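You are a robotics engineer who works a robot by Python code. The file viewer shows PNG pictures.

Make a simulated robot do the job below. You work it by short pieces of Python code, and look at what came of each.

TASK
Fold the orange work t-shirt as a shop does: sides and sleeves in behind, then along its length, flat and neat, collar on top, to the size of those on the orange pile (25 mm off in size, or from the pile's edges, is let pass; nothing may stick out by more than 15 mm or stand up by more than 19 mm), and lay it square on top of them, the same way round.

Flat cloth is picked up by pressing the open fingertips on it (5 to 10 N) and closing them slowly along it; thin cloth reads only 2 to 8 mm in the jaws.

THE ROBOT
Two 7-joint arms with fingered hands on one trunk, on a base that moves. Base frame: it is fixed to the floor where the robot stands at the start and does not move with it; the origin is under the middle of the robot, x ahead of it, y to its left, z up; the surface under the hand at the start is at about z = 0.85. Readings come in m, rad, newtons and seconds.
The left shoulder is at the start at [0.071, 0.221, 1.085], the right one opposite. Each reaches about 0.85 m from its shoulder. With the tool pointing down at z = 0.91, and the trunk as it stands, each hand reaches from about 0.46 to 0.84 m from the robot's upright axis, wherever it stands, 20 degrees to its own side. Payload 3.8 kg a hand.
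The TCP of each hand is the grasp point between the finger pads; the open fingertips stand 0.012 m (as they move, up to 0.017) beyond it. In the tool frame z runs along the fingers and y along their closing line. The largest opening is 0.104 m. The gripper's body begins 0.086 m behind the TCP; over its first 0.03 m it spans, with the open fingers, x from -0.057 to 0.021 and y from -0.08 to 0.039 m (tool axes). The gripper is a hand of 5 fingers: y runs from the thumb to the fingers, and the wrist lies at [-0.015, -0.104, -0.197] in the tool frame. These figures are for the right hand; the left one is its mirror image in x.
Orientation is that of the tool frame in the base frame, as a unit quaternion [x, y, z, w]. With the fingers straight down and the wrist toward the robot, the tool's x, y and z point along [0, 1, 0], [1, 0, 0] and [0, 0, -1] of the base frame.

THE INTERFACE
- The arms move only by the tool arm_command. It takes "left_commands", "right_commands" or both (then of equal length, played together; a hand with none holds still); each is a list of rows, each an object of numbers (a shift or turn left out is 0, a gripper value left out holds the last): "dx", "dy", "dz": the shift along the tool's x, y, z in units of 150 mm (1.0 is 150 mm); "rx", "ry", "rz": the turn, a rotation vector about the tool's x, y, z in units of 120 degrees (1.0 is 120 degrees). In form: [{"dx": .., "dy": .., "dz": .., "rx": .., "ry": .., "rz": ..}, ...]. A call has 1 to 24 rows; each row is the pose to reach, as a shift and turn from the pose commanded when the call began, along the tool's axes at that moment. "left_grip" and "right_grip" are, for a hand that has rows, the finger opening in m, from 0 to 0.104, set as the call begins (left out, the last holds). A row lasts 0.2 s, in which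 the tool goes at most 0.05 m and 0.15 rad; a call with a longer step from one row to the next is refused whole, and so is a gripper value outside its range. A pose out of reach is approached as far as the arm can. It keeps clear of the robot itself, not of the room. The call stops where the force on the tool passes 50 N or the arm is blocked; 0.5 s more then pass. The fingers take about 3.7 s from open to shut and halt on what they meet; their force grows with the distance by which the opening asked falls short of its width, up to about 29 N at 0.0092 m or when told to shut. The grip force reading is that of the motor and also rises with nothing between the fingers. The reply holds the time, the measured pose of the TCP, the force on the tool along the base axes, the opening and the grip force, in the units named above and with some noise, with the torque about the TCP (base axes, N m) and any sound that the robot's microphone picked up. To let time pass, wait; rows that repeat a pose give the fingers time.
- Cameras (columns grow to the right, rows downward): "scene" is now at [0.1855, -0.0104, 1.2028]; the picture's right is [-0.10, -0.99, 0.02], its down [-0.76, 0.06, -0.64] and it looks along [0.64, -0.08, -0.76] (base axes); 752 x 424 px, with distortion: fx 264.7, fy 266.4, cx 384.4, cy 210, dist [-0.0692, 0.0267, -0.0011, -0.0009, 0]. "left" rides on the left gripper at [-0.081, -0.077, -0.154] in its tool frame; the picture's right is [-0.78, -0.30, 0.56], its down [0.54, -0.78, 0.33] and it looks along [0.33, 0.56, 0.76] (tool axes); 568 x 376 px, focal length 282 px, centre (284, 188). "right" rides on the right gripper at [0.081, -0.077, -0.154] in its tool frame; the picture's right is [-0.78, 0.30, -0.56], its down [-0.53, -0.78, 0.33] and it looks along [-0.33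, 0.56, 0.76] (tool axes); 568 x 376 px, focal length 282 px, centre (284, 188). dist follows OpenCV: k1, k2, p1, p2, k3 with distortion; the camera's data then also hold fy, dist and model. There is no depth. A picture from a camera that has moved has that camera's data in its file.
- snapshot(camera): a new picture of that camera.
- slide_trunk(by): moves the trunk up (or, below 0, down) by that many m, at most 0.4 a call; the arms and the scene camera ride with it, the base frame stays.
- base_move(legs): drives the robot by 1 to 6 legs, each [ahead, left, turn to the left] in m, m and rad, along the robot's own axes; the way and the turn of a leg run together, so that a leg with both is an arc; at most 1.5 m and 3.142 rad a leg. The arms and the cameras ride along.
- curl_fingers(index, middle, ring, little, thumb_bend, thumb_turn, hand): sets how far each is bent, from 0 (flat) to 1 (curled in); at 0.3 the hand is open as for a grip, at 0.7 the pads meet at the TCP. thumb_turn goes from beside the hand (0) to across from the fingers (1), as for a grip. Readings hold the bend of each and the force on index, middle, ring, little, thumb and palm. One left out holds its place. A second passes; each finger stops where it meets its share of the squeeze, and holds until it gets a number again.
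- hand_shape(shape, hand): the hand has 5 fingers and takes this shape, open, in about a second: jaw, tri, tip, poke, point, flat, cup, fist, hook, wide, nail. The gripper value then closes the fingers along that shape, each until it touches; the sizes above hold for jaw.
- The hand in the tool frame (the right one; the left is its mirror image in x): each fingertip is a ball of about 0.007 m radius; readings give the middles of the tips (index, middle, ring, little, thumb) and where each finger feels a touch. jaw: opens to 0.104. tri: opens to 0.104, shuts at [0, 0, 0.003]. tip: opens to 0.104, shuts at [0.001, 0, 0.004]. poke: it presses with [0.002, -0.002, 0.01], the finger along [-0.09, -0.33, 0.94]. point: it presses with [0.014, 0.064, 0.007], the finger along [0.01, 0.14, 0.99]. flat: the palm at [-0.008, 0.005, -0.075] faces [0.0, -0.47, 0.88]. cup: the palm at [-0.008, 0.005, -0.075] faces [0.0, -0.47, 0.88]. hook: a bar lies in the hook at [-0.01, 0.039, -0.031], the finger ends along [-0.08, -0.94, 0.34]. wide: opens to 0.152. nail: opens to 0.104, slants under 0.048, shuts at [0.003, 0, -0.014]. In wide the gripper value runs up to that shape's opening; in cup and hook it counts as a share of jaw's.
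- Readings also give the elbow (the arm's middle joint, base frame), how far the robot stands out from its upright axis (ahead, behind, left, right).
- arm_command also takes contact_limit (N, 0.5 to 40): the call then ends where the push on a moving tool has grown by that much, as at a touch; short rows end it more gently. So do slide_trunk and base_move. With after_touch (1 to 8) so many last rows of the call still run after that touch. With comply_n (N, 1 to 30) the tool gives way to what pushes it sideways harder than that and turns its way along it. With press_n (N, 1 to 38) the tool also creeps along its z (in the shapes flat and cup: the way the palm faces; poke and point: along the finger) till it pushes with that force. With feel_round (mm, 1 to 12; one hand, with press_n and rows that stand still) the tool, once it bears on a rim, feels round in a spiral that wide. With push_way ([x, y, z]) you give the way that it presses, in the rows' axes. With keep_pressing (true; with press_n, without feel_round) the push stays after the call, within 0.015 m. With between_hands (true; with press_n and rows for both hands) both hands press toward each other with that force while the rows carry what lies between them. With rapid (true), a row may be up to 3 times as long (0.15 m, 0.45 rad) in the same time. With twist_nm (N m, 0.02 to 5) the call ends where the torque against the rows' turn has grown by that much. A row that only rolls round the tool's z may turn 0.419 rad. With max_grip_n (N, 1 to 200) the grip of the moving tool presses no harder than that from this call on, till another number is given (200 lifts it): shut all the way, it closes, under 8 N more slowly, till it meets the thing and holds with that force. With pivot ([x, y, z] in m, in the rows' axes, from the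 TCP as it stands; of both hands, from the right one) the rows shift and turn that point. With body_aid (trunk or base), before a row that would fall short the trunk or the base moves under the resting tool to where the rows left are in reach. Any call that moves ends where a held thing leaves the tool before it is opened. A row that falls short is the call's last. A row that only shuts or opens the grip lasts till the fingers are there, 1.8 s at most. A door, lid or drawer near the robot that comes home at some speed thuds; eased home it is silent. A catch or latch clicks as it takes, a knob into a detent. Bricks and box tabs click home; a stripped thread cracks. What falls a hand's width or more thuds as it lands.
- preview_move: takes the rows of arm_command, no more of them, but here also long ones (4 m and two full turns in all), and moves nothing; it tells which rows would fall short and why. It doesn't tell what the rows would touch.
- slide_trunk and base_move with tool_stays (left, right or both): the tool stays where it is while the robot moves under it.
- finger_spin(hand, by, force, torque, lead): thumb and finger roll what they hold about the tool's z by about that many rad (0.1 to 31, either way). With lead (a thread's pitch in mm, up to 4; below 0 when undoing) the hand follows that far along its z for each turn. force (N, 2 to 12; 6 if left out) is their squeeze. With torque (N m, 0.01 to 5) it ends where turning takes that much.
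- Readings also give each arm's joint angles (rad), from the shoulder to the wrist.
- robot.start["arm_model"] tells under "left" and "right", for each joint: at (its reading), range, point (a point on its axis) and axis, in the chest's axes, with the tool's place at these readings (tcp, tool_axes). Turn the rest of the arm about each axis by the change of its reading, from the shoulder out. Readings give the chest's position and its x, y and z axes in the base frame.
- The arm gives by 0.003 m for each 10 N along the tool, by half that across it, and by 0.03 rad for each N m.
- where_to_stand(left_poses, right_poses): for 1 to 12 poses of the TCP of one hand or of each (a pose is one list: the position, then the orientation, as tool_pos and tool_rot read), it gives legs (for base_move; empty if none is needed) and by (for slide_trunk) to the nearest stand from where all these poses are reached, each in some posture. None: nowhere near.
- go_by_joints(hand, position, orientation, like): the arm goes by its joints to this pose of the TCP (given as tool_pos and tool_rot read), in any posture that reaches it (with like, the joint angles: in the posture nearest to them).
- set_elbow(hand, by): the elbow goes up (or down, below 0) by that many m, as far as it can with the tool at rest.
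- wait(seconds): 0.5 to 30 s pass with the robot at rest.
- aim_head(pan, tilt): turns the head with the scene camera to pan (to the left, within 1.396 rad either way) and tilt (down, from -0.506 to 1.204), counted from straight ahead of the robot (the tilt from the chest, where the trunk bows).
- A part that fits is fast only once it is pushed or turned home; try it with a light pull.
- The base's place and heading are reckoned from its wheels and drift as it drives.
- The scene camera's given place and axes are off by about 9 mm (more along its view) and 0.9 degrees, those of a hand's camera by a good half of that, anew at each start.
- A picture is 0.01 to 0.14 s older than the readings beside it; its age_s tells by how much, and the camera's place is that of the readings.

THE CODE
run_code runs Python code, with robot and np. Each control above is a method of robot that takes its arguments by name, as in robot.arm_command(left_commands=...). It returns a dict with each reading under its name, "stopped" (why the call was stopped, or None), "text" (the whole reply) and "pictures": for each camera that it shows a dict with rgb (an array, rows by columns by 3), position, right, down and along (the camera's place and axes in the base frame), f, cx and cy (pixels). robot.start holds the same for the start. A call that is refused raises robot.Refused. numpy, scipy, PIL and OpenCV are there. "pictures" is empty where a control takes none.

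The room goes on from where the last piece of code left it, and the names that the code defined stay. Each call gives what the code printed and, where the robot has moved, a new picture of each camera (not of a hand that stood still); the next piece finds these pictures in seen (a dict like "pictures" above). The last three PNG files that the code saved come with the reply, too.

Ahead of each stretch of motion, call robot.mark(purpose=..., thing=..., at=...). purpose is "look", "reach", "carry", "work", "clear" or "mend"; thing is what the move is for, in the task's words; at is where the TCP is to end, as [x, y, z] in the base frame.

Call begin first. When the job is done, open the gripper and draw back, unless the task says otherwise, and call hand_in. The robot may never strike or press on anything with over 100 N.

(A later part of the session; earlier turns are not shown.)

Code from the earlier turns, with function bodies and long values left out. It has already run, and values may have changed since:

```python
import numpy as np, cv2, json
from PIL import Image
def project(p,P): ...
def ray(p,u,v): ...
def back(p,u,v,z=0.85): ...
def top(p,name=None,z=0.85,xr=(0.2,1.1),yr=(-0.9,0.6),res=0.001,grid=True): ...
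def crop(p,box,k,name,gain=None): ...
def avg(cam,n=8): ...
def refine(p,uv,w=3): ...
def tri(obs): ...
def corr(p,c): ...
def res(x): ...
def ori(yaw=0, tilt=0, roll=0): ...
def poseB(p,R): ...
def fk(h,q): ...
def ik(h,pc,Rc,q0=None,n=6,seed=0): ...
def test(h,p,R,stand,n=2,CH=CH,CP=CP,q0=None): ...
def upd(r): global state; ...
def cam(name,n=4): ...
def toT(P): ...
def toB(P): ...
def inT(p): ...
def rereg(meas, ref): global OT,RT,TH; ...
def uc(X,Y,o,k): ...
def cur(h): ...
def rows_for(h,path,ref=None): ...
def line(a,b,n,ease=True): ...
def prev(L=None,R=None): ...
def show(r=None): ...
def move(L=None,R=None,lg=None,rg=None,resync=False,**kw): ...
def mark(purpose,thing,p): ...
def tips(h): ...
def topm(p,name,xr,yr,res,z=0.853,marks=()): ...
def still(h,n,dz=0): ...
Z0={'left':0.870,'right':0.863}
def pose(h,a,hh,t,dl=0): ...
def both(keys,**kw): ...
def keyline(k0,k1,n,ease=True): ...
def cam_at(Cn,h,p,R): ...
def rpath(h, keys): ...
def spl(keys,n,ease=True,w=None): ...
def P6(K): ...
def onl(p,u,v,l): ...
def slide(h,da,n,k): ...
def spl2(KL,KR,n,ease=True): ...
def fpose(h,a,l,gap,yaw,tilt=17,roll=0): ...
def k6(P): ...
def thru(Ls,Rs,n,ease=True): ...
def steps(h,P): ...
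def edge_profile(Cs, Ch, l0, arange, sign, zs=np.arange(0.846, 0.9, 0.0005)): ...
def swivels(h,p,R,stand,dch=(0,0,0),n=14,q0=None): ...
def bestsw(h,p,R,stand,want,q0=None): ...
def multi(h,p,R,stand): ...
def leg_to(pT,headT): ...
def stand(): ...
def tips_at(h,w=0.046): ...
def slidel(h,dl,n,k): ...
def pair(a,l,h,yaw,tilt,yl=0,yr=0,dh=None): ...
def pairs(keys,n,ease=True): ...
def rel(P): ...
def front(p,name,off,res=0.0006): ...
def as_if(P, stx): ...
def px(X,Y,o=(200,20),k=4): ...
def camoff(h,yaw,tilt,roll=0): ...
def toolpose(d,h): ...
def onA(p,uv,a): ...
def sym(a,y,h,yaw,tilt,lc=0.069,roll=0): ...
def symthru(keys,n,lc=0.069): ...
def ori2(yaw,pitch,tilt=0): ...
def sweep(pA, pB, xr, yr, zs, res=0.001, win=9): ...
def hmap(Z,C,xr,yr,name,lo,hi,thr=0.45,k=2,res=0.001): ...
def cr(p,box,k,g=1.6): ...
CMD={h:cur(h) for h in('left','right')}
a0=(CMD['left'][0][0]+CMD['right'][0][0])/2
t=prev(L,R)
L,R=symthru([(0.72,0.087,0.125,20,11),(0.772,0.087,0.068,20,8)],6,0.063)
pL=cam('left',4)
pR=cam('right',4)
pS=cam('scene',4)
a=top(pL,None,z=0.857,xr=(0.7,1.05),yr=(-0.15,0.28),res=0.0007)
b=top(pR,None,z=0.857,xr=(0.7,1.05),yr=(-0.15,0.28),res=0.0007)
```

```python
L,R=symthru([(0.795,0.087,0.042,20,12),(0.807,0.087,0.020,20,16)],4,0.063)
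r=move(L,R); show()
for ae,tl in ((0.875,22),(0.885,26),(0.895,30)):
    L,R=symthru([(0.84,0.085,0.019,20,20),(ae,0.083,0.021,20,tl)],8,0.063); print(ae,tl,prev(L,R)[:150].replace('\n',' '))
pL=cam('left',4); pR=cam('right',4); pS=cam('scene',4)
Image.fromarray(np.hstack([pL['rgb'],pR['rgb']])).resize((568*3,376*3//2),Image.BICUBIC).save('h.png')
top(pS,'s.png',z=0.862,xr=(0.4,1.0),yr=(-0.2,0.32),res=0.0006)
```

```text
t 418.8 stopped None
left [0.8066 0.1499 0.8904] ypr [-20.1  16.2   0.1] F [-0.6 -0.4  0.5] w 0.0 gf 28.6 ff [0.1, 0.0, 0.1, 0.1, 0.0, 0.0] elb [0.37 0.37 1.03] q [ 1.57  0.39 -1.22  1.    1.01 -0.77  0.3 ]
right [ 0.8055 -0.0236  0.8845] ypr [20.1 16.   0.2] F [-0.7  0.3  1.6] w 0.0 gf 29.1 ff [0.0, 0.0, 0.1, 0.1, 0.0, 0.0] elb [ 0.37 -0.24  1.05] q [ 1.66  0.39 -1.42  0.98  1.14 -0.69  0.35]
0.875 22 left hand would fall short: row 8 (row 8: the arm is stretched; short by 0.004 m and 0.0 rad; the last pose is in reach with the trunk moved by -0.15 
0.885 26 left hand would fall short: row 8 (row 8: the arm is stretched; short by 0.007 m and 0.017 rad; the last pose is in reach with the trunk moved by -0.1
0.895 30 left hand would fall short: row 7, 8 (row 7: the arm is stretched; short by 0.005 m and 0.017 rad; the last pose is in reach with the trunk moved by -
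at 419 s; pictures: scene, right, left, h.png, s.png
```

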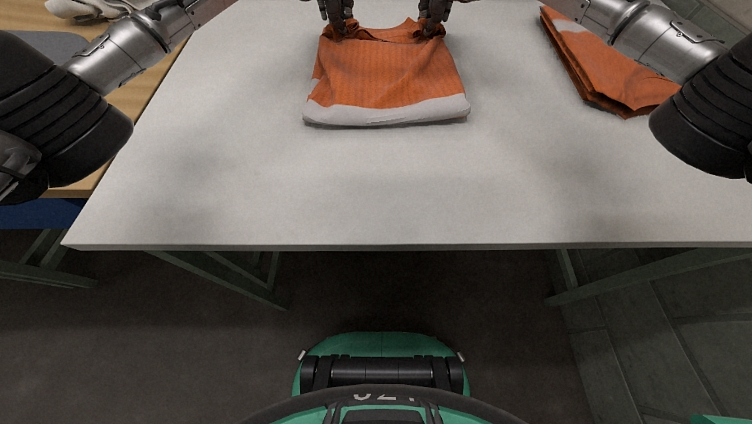

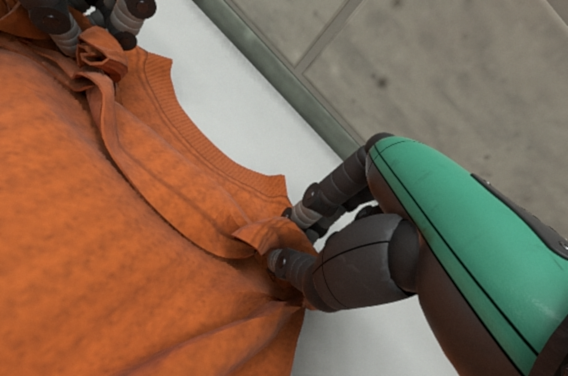

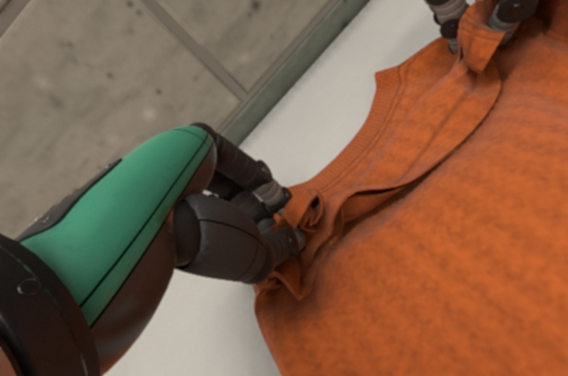

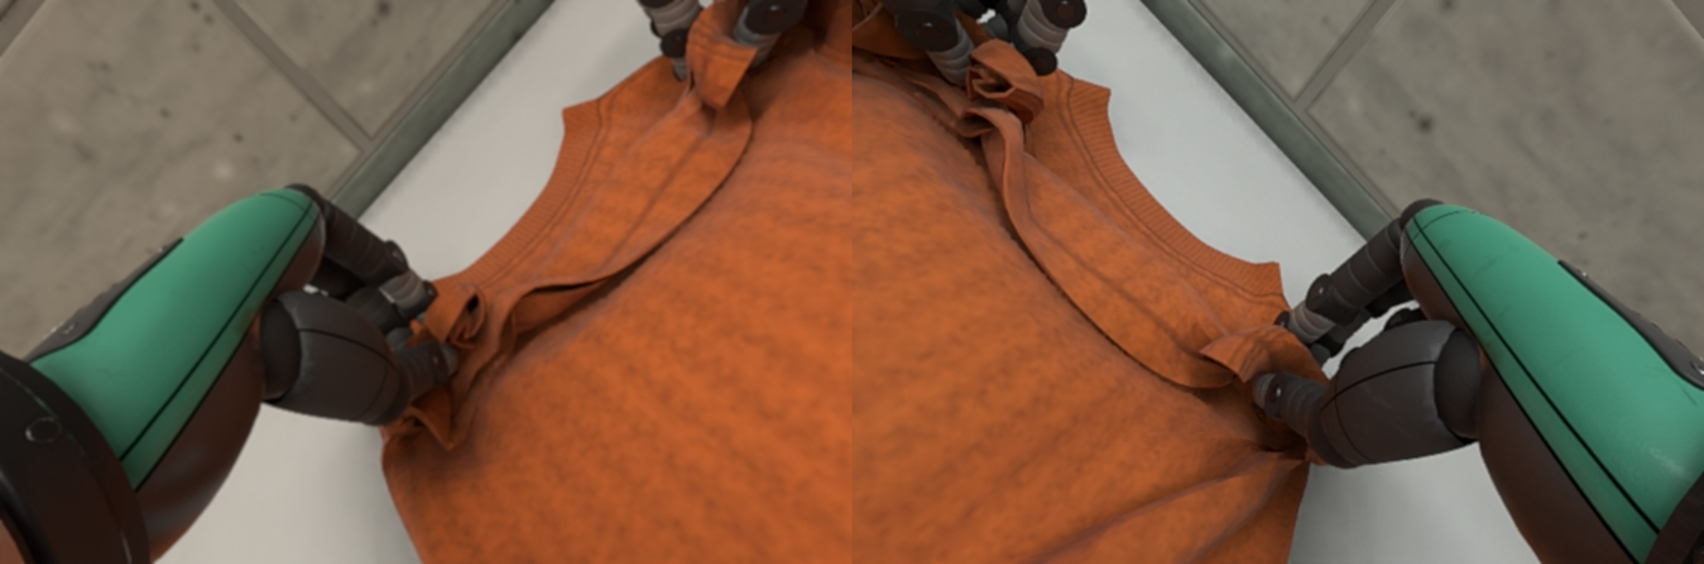

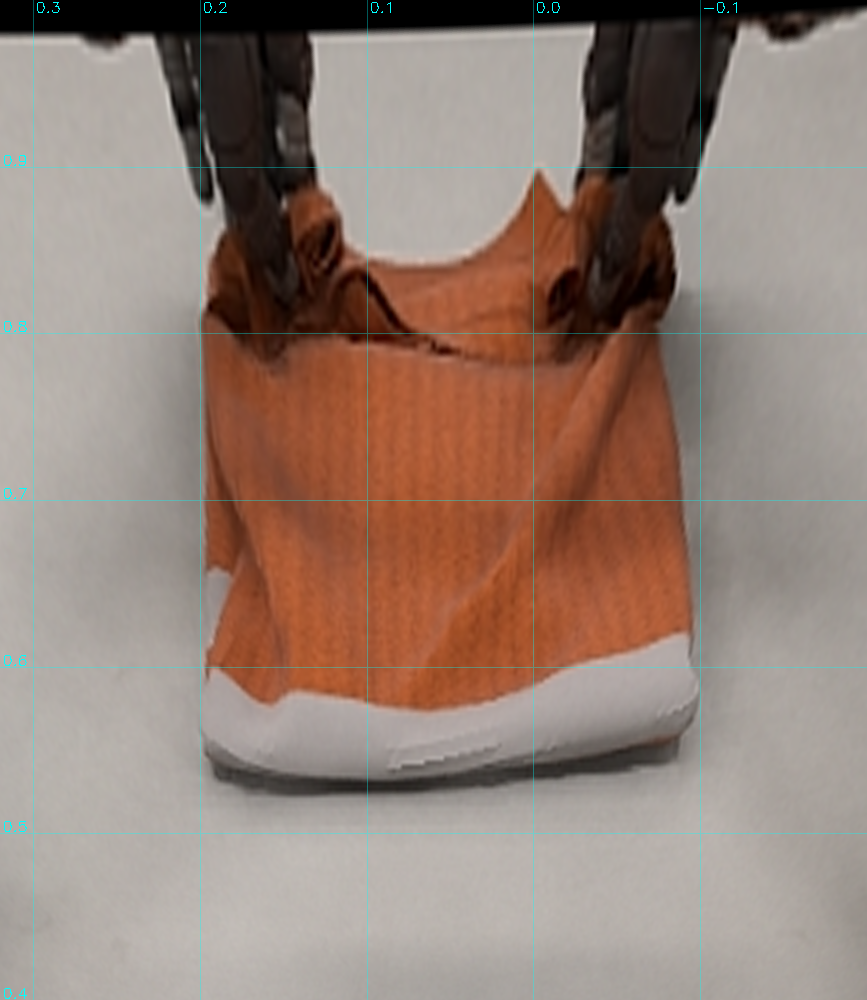

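```python
mark('work','hem of the orange work t-shirt',[0.868,0.146,0.892])
L0,R0k=symthru([(0.812,0.087,0.020,20,17)],4,0.063)
L1,R1=[],[]
for a,h,tl in [(0.820,0.0205,18),(0.830,0.021,19),(0.840,0.021,20),(0.850,0.021,21),(0.860,0.021,22),(0.868,0.021,23)]:
    l_,r_=sym(a,0.086,h,20,tl,0.063); L1.append(l_); R1.append(r_)
L=L0+L1; R=R0k+R1
print(prev(L,R)[:150])
r=move(L,R,lg=0.025,rg=0.025); show()
pL=cam('left',4); pR=cam('right',4); pS=cam('scene',4)
Image.fromarray(np.hstack([pL['rgb'],pR['rgb']])).resize((568*3,376*3//2),Image.BICUBIC).save('h.png')
top(pS,'s.png',z=0.862,xr=(0.4,1.0),yr=(-0.2,0.32),res=0.0006)
```

```text
every row is in reach
left fingertips at the last pose, as now bent (base frame): [[0.868, -0.18, 0.892], [0.877, -0.164, 0.89], [0.882, -0.149, 0.891
t 421.5 stopped None
left [0.8674 0.1487 0.8914] ypr [-20.3  23.1  -0.1] F [-0.1 -0.5 -0.1] w 0.0243 gf 0.1 ff [0.0, 0.0, 0.1, 0.1, 0.0, 0.0] elb [0.39 0.29 1.04] q [ 1.61  0.13 -1.11  0.46  1.2  -0.55 -0.11]
right [ 0.8673 -0.0226  0.8846] ypr [19.7 22.9  0.2] F [-0.9  0.5  1.3] w 0.0195 gf 0.6 ff [0.0, 0.0, 0.0, 0.0, 0.0, 0.0] elb [ 0.39 -0.16  1.04] q [ 1.64  0.09 -1.26  0.39  1.37 -0.5  -0.14]
at 422 s; pictures: scene, right, left, h.png, s.png
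```

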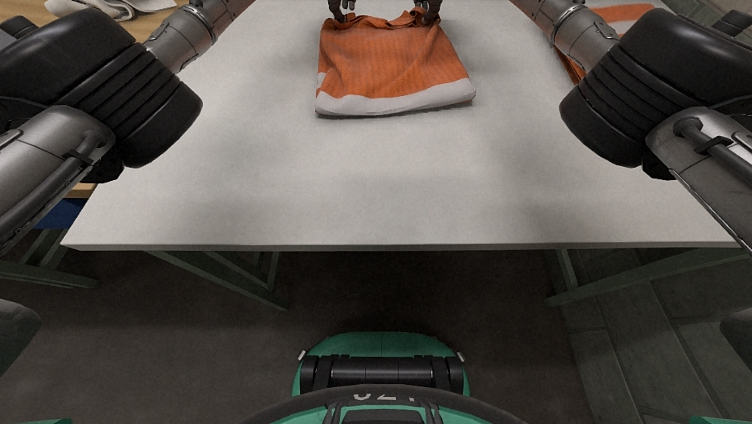

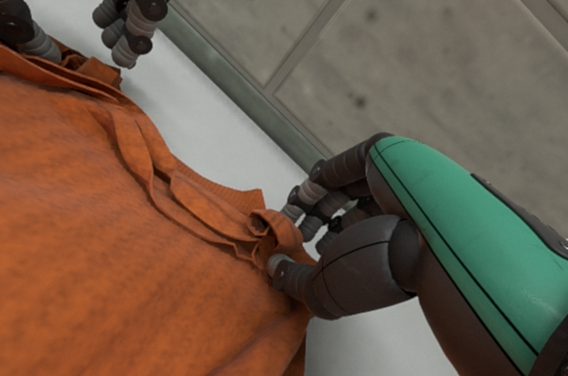

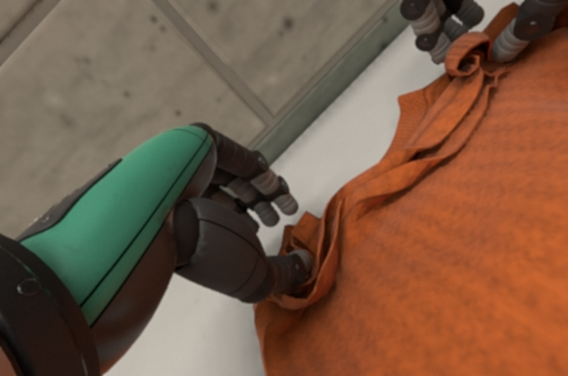

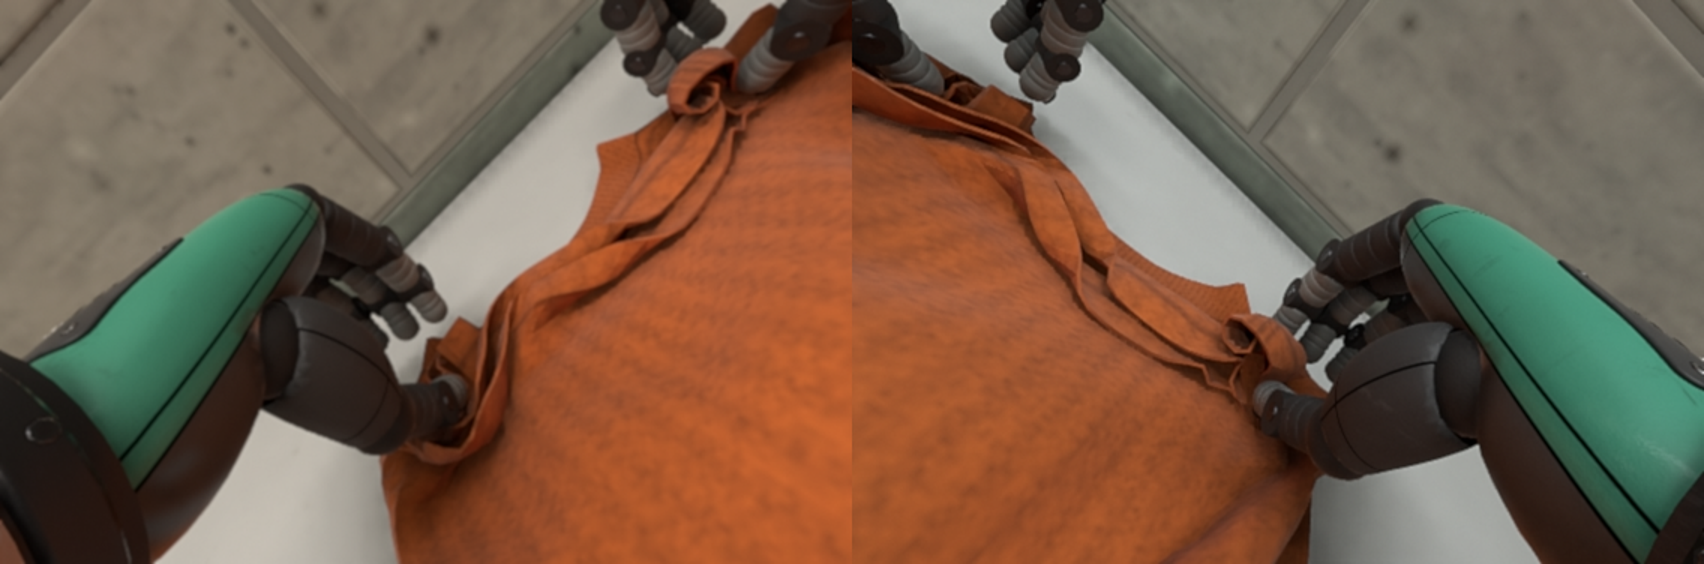

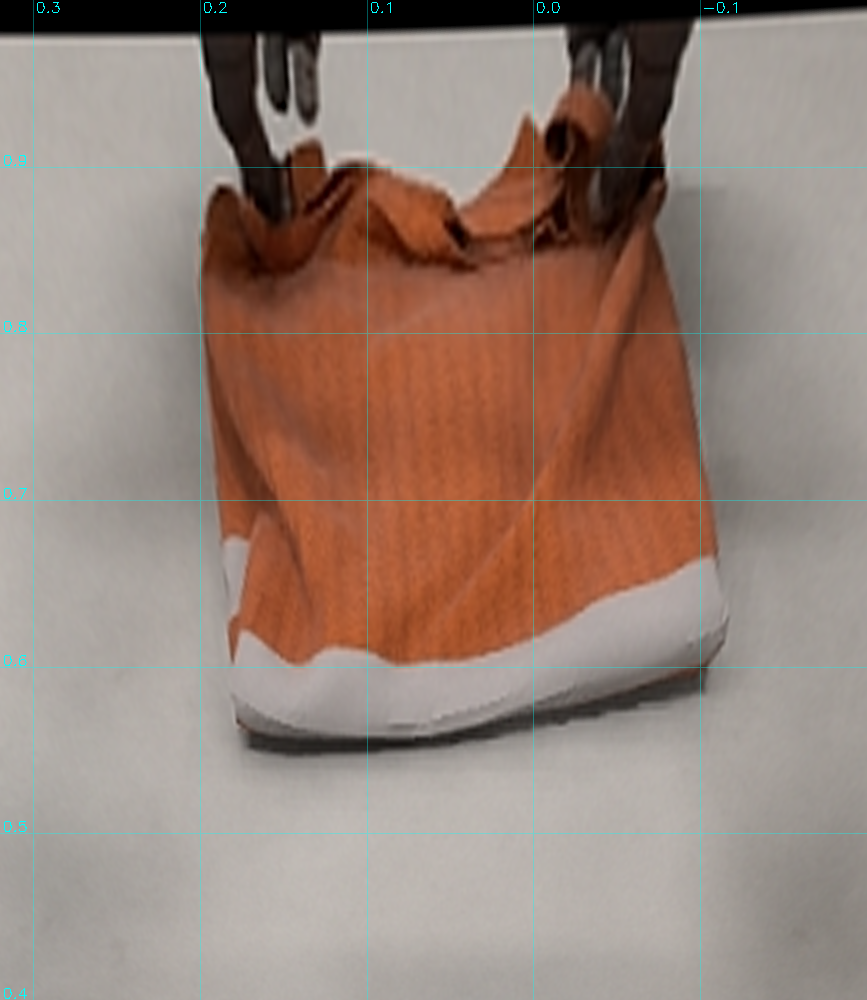

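```python
mark('clear','hem of the orange work t-shirt',[0.84,0.15,0.95])
L,R=symthru([(0.869,0.086,0.045,20,25),(0.862,0.087,0.075,20,22),(0.835,0.089,0.095,20,14)],6,0.063)
print(prev(L,R)[:150])
r=move(L,R); show()
pL=cam('left',6); pR=cam('right',6); pS=cam('scene',6)
Image.fromarray(np.hstack([pL['rgb'],pR['rgb']])).resize((568*3,376*3//2),Image.BICUBIC).save('h.png')
top(pS,'s.png',z=0.865,xr=(0.4,1.0),yr=(-0.2,0.32),res=0.0006)
a=top(pL,None,z=0.865,xr=(0.65,1.0),yr=(-0.15,0.25),res=0.0005)
b=top(pR,None,z=0.865,xr=(0.65,1.0),yr=(-0.15,0.25),res=0.0005)
Image.fromarray(np.hstack([a,b])).save('c.png')
```

```text
every row is in reach
left fingertips at the last pose, as now bent (base frame): [[0.845, -0.172, 0.967], [0.857, -0.159, 0.967], [0.867, -0.145, 0.9
t 423.8 stopped None
left [0.8344 0.152  0.9655] ypr [-20.1  14.    0.3] F [-0.  -0.4  0.1] w 0.0246 gf 0.0 ff [0.1, 0.0, 0.0, 0.0, 0.1, 0.0] elb [0.39 0.32 1.08] q [ 1.74  0.2  -1.13  0.64  1.14 -0.89  0.05]
right [ 0.8342 -0.0261  0.9585] ypr [19.6 14.2  0.2] F [-0.1 -0.3  0.9] w 0.0261 gf 0.1 ff [0.0, 0.1, 0.0, 0.1, 0.0, 0.0] elb [ 0.39 -0.19  1.09] q [ 1.8   0.21 -1.37  0.63  1.35 -0.8   0.08]
at 424 s; pictures: scene, right, left, h.png, s.png, c.png
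```

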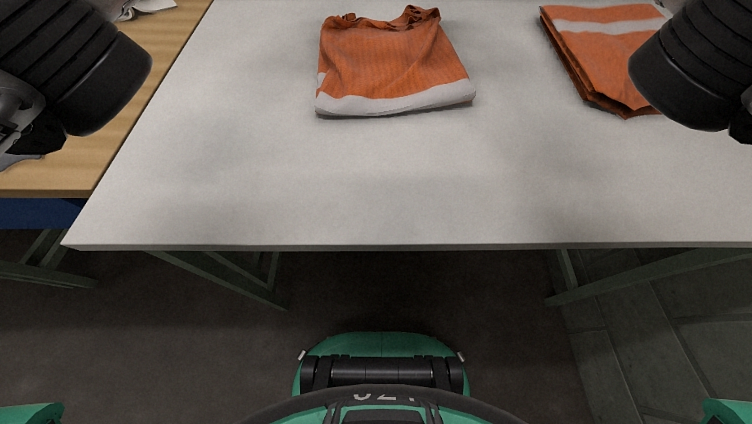

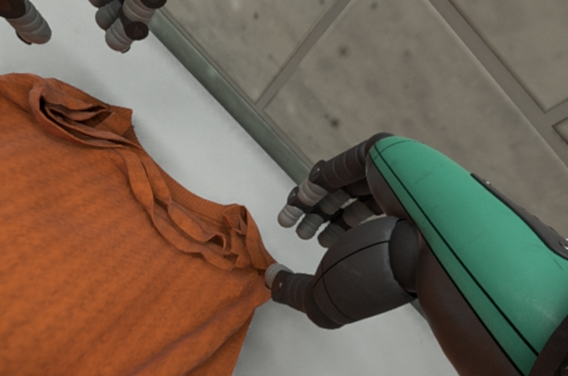

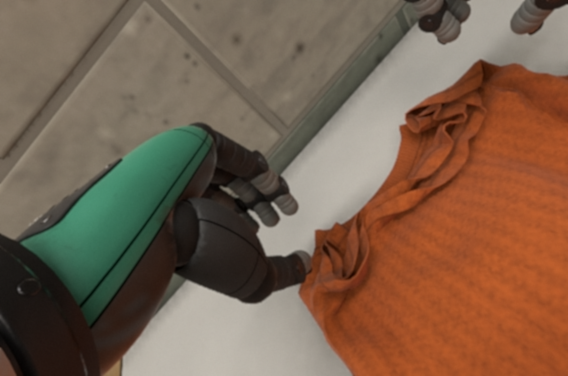

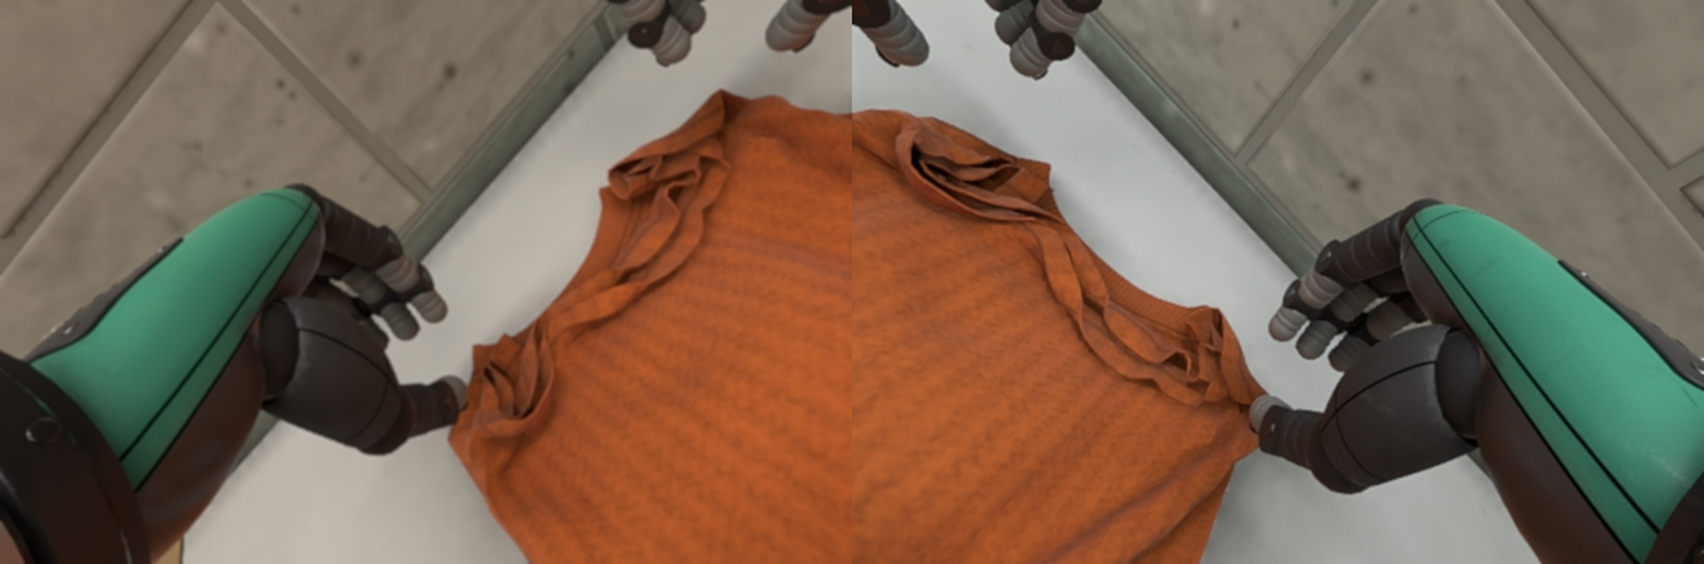

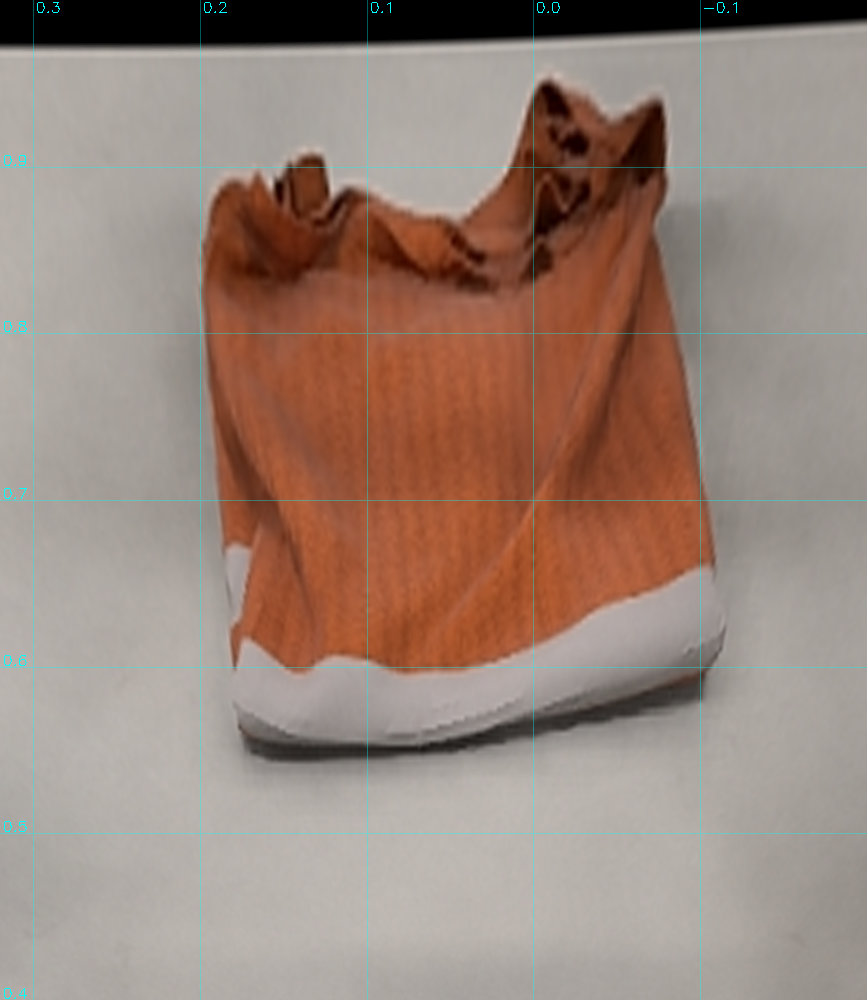

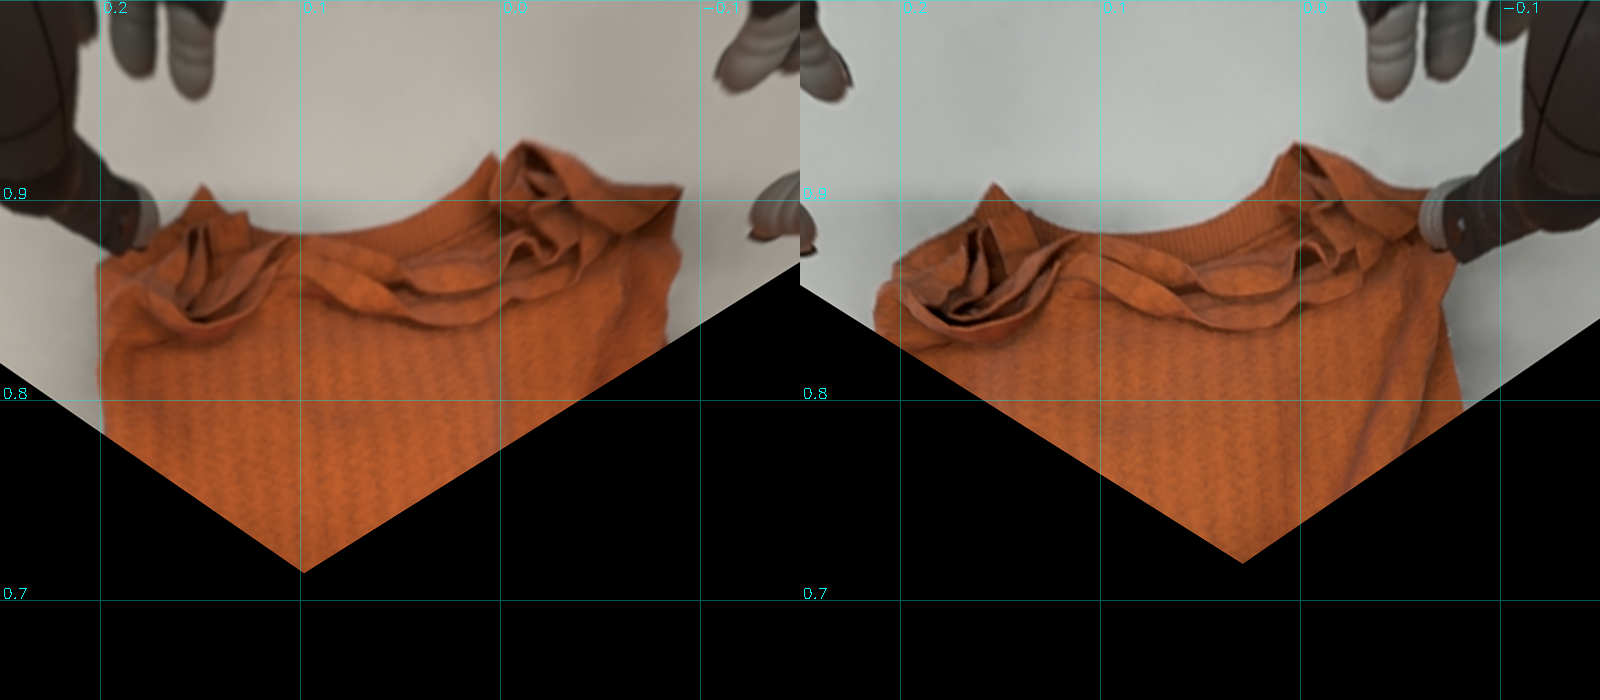

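```python
mark('reach','fold end of the orange work t-shirt',[0.57,0.12,0.872])
Q=[pair(0.72,0.052,0.10,3,6,-20,20,0.088),pair(0.585,0.037,0.07,7,0,-20,20,0.086)]
L,R=thru([q[0] for q in Q],[q[1] for q in Q],9)
print(steps('left',L),prev(L,R)[:60])
r=move(L,R,lg=0.05,rg=0.05); show()
pL=cam('left',6); pR=cam('right',6); pS=cam('scene',6)
Image.fromarray(np.hstack([pL['rgb'],pR['rgb']])).resize((568*3,376*3//2),Image.BICUBIC).save('h.png')
a=top(pL,None,z=0.865,xr=(0.5,0.96),yr=(-0.15,0.23),res=0.0005)
b=top(pR,None,z=0.865,xr=(0.5,0.96),yr=(-0.15,0.23),res=0.0005)
Image.fromarray(np.hstack([a,b])).save('c.png')
xr=(0.53,0.93); yr=(-0.13,0.21)
Z,C=sweep(pL,pR,xr,yr,np.arange(0.845,0.91,0.001),win=9)
im=hmap(Z,C,xr,yr,'s.png',0.85,0.9,thr=0.4,k=3)
```

```text
(np.float64(0.036), 0.04) every row is in reach
left fingertips at the last pose, as n
t 426.7 stopped None
left [0.5742 0.1225 0.9407] ypr [-12.9  -0.2  -0.1] F [-0.1 -0.6  0. ] w 0.0477 gf 0.2 ff [0.0, 0.0, 0.1, 0.0, 0.1, 0.0] elb [0.34 0.45 1.06] q [ 1.67  0.7  -1.26  1.93  1.03 -1.45  0.96]
right [ 0.5947 -0.0478  0.9341] ypr [26.9  0.2 -0. ] F [ 0.6 -0.2  0.5] w 0.0492 gf 0.0 ff [0.0, 0.0, 0.1, 0.0, 0.0, 0.0] elb [ 0.3  -0.36  1.09] q [ 1.81  0.87 -1.44  1.86  1.29 -1.14  0.57]
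at 427 s; pictures: scene, right, left, h.png, c.png, s.png
```

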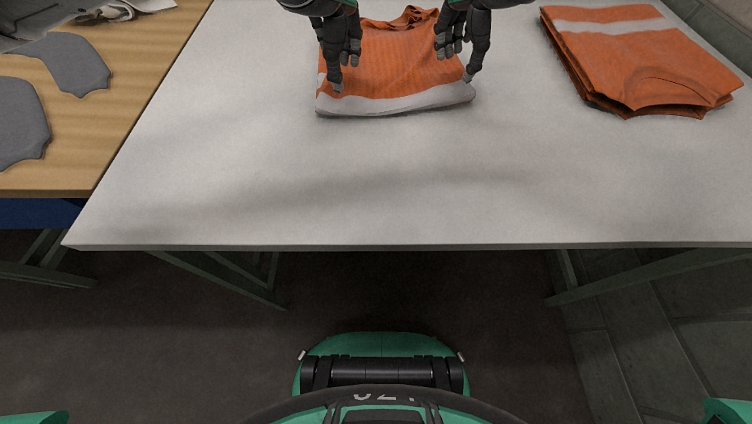

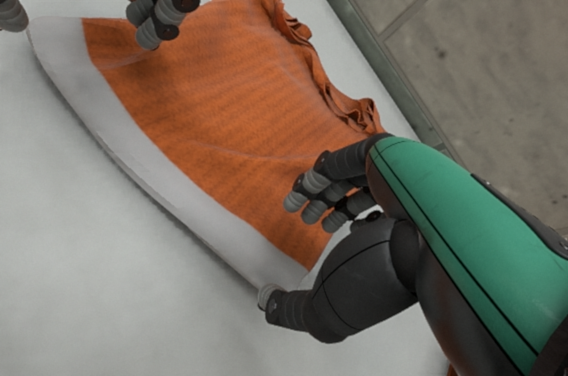

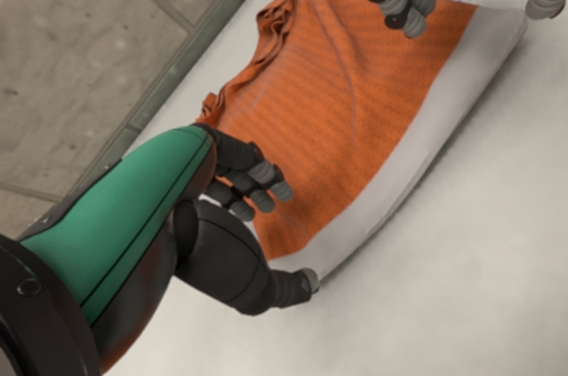

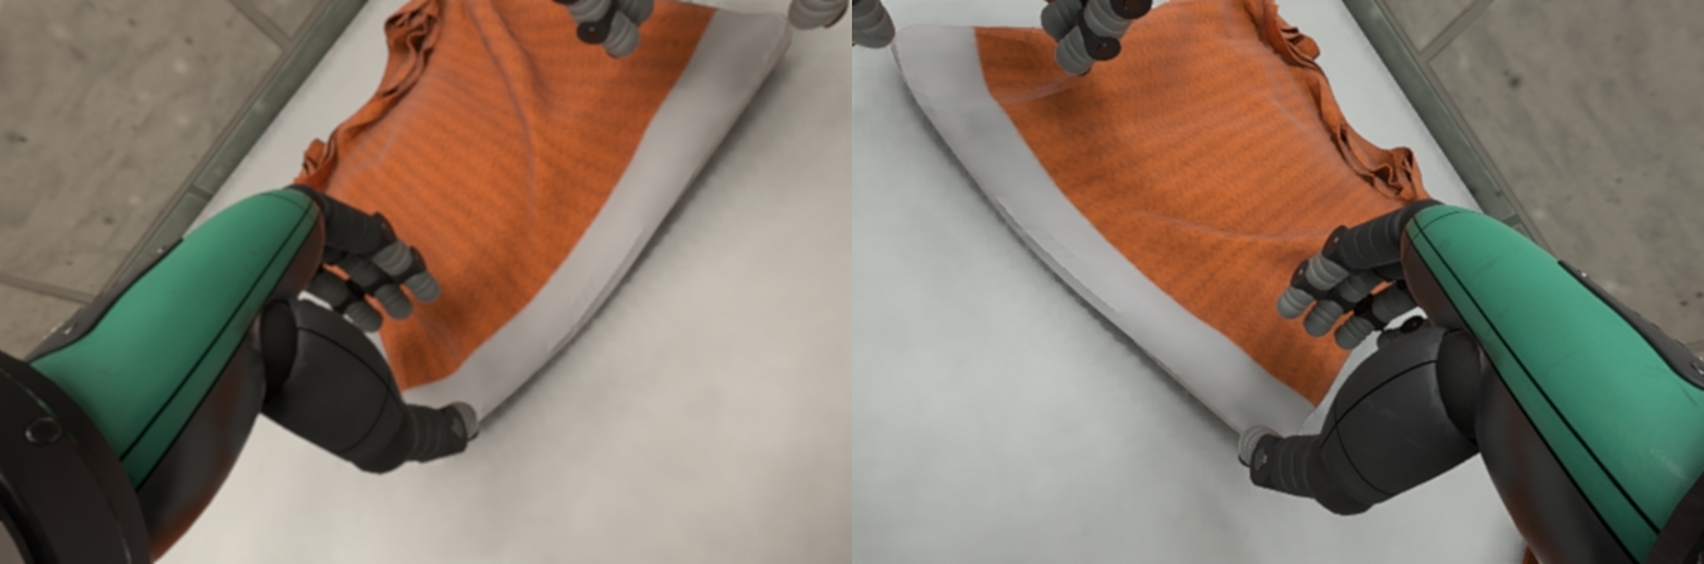

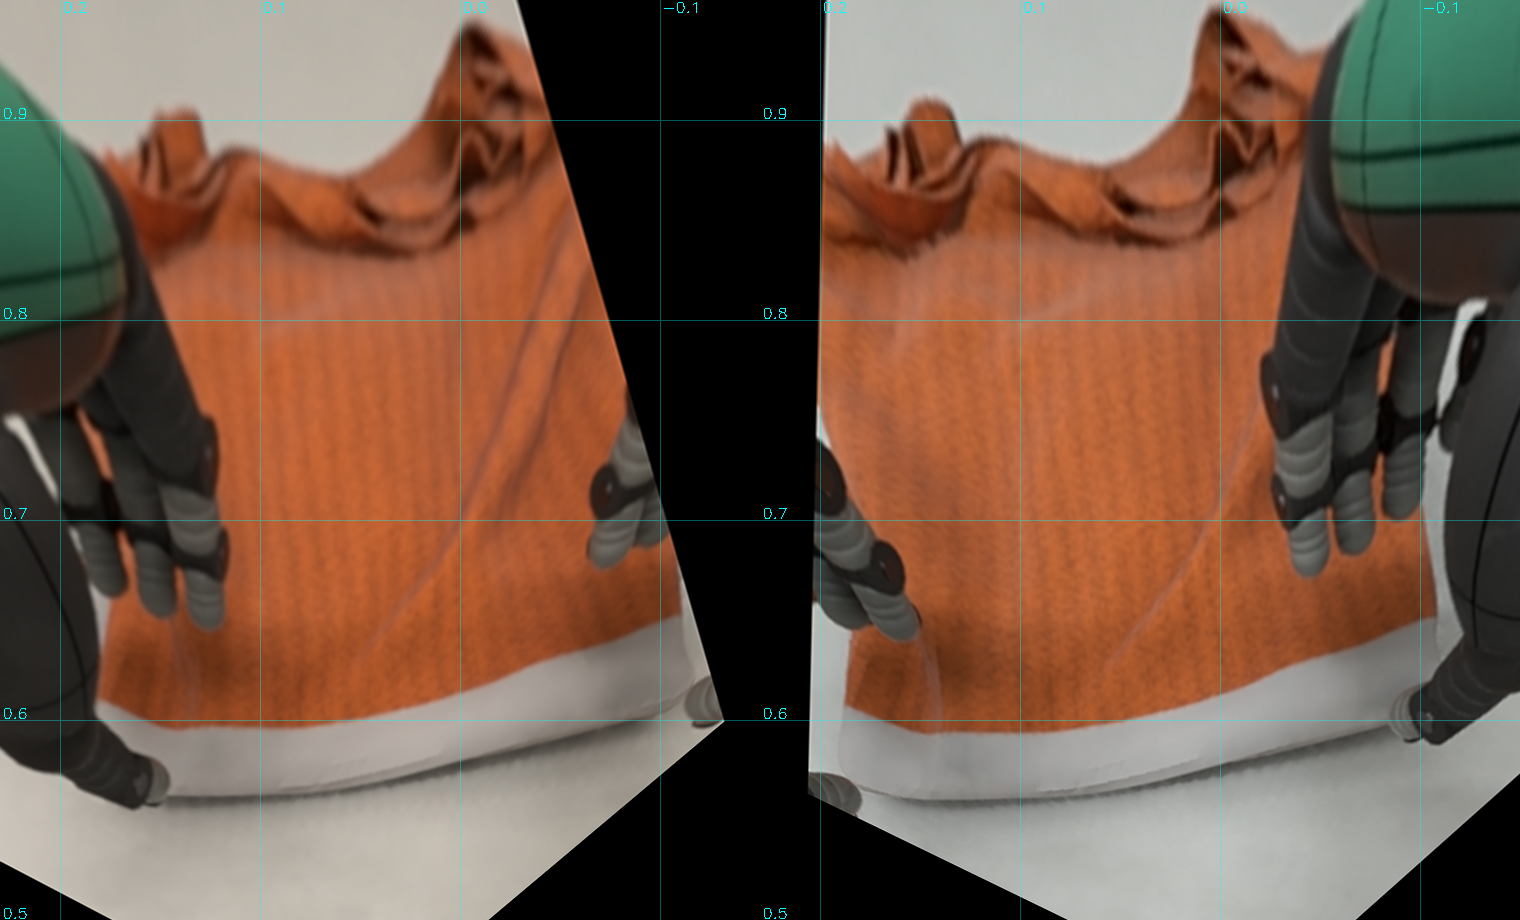

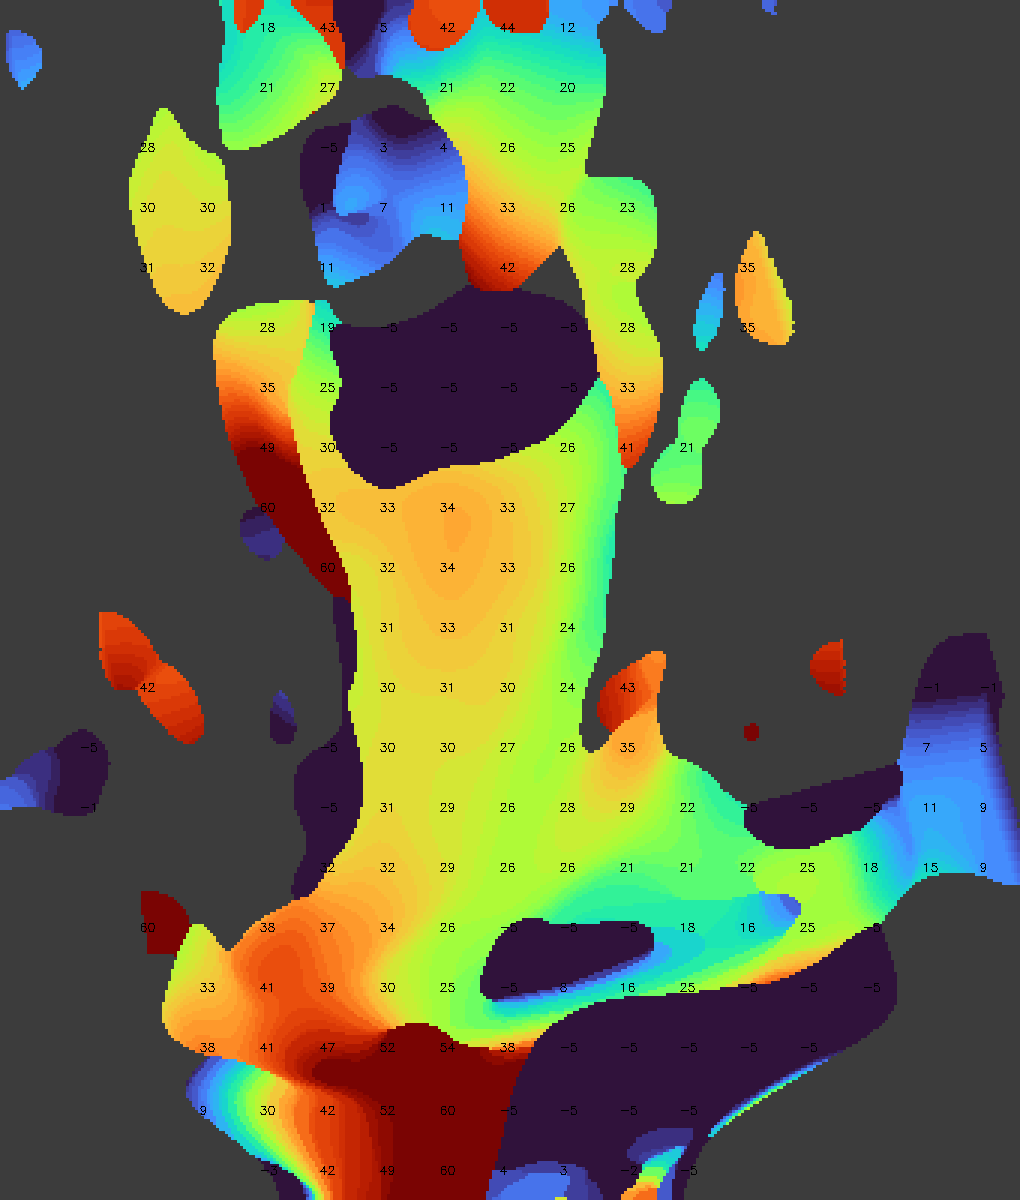

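```python
PL=(np.array([0.585,0.124,Z0['left']+0.008]),ori(-8,4)); PR=(np.array([0.611,-0.054,Z0['right']+0.008]),ori(24,4))
L,R=thru([(PL[0]+[-0.002,0,0.035],PL[1]),PL],[(PR[0]+[-0.002,0,0.035],PR[1]),PR],6)
r=move(L,R,lg=0.056,rg=0.056); show()
r=move(still('left',4),still('right',4),press_n=7.5,resync=True); show()
pL0=cam('left',3); pR0=cam('right',3)
Image.fromarray(np.hstack([cr(pL0,(180,110,440,350),3,1.3),cr(pR0,(130,110,390,350),3,1.3)])).save('h.png')
pS=cam('scene',4); Image.fromarray(cr(pS,(270,0,520,150),5,1.3)).save('s.png')
```

```text
t 429.0 stopped None
left [0.5839 0.1237 0.8789] ypr [-7.9  3.9 -0. ] F [-0.1 -0.6  0. ] w 0.0546 gf 0.2 ff [0.0, 0.0, 0.0, 0.1, 0.0, 0.0] elb [0.33 0.45 1.03] q [ 1.57  0.72 -1.36  1.97  0.8  -1.36  1.13]
right [ 0.6103 -0.0539  0.8714] ypr [24.3  3.9  0.2] F [ 0.  -0.1  1.3] w 0.0561 gf 0.1 ff [0.1, 0.0, 0.0, 0.0, 0.0, 0.0] elb [ 0.3  -0.37  1.06] q [ 1.7   0.9  -1.51  1.87  1.09 -0.98  0.67]
t 430.1 stopped None
left [0.5844 0.1232 0.8719] ypr [-7.9  4.3  0. ] F [-0.3 -0.4  4.4] w 0.0555 gf 0.1 ff [0.0, 0.0, 0.0, 0.1, 0.1, 0.0] elb [0.33 0.45 1.03] q [ 1.56  0.72 -1.37  1.97  0.78 -1.35  1.13]
right [ 0.6103 -0.054   0.8666] ypr [24.3  4.1  0.1] F [-0.4 -0.6  3.2] w 0.057 gf 0.0 ff [0.0, 0.0, 0.0, 0.1, 0.0, 0.0] elb [ 0.3  -0.37  1.06] q [ 1.69  0.9  -1.51  1.87  1.08 -0.97  0.68]
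at 431 s; pictures: scene, right, left, h.png, s.png
```

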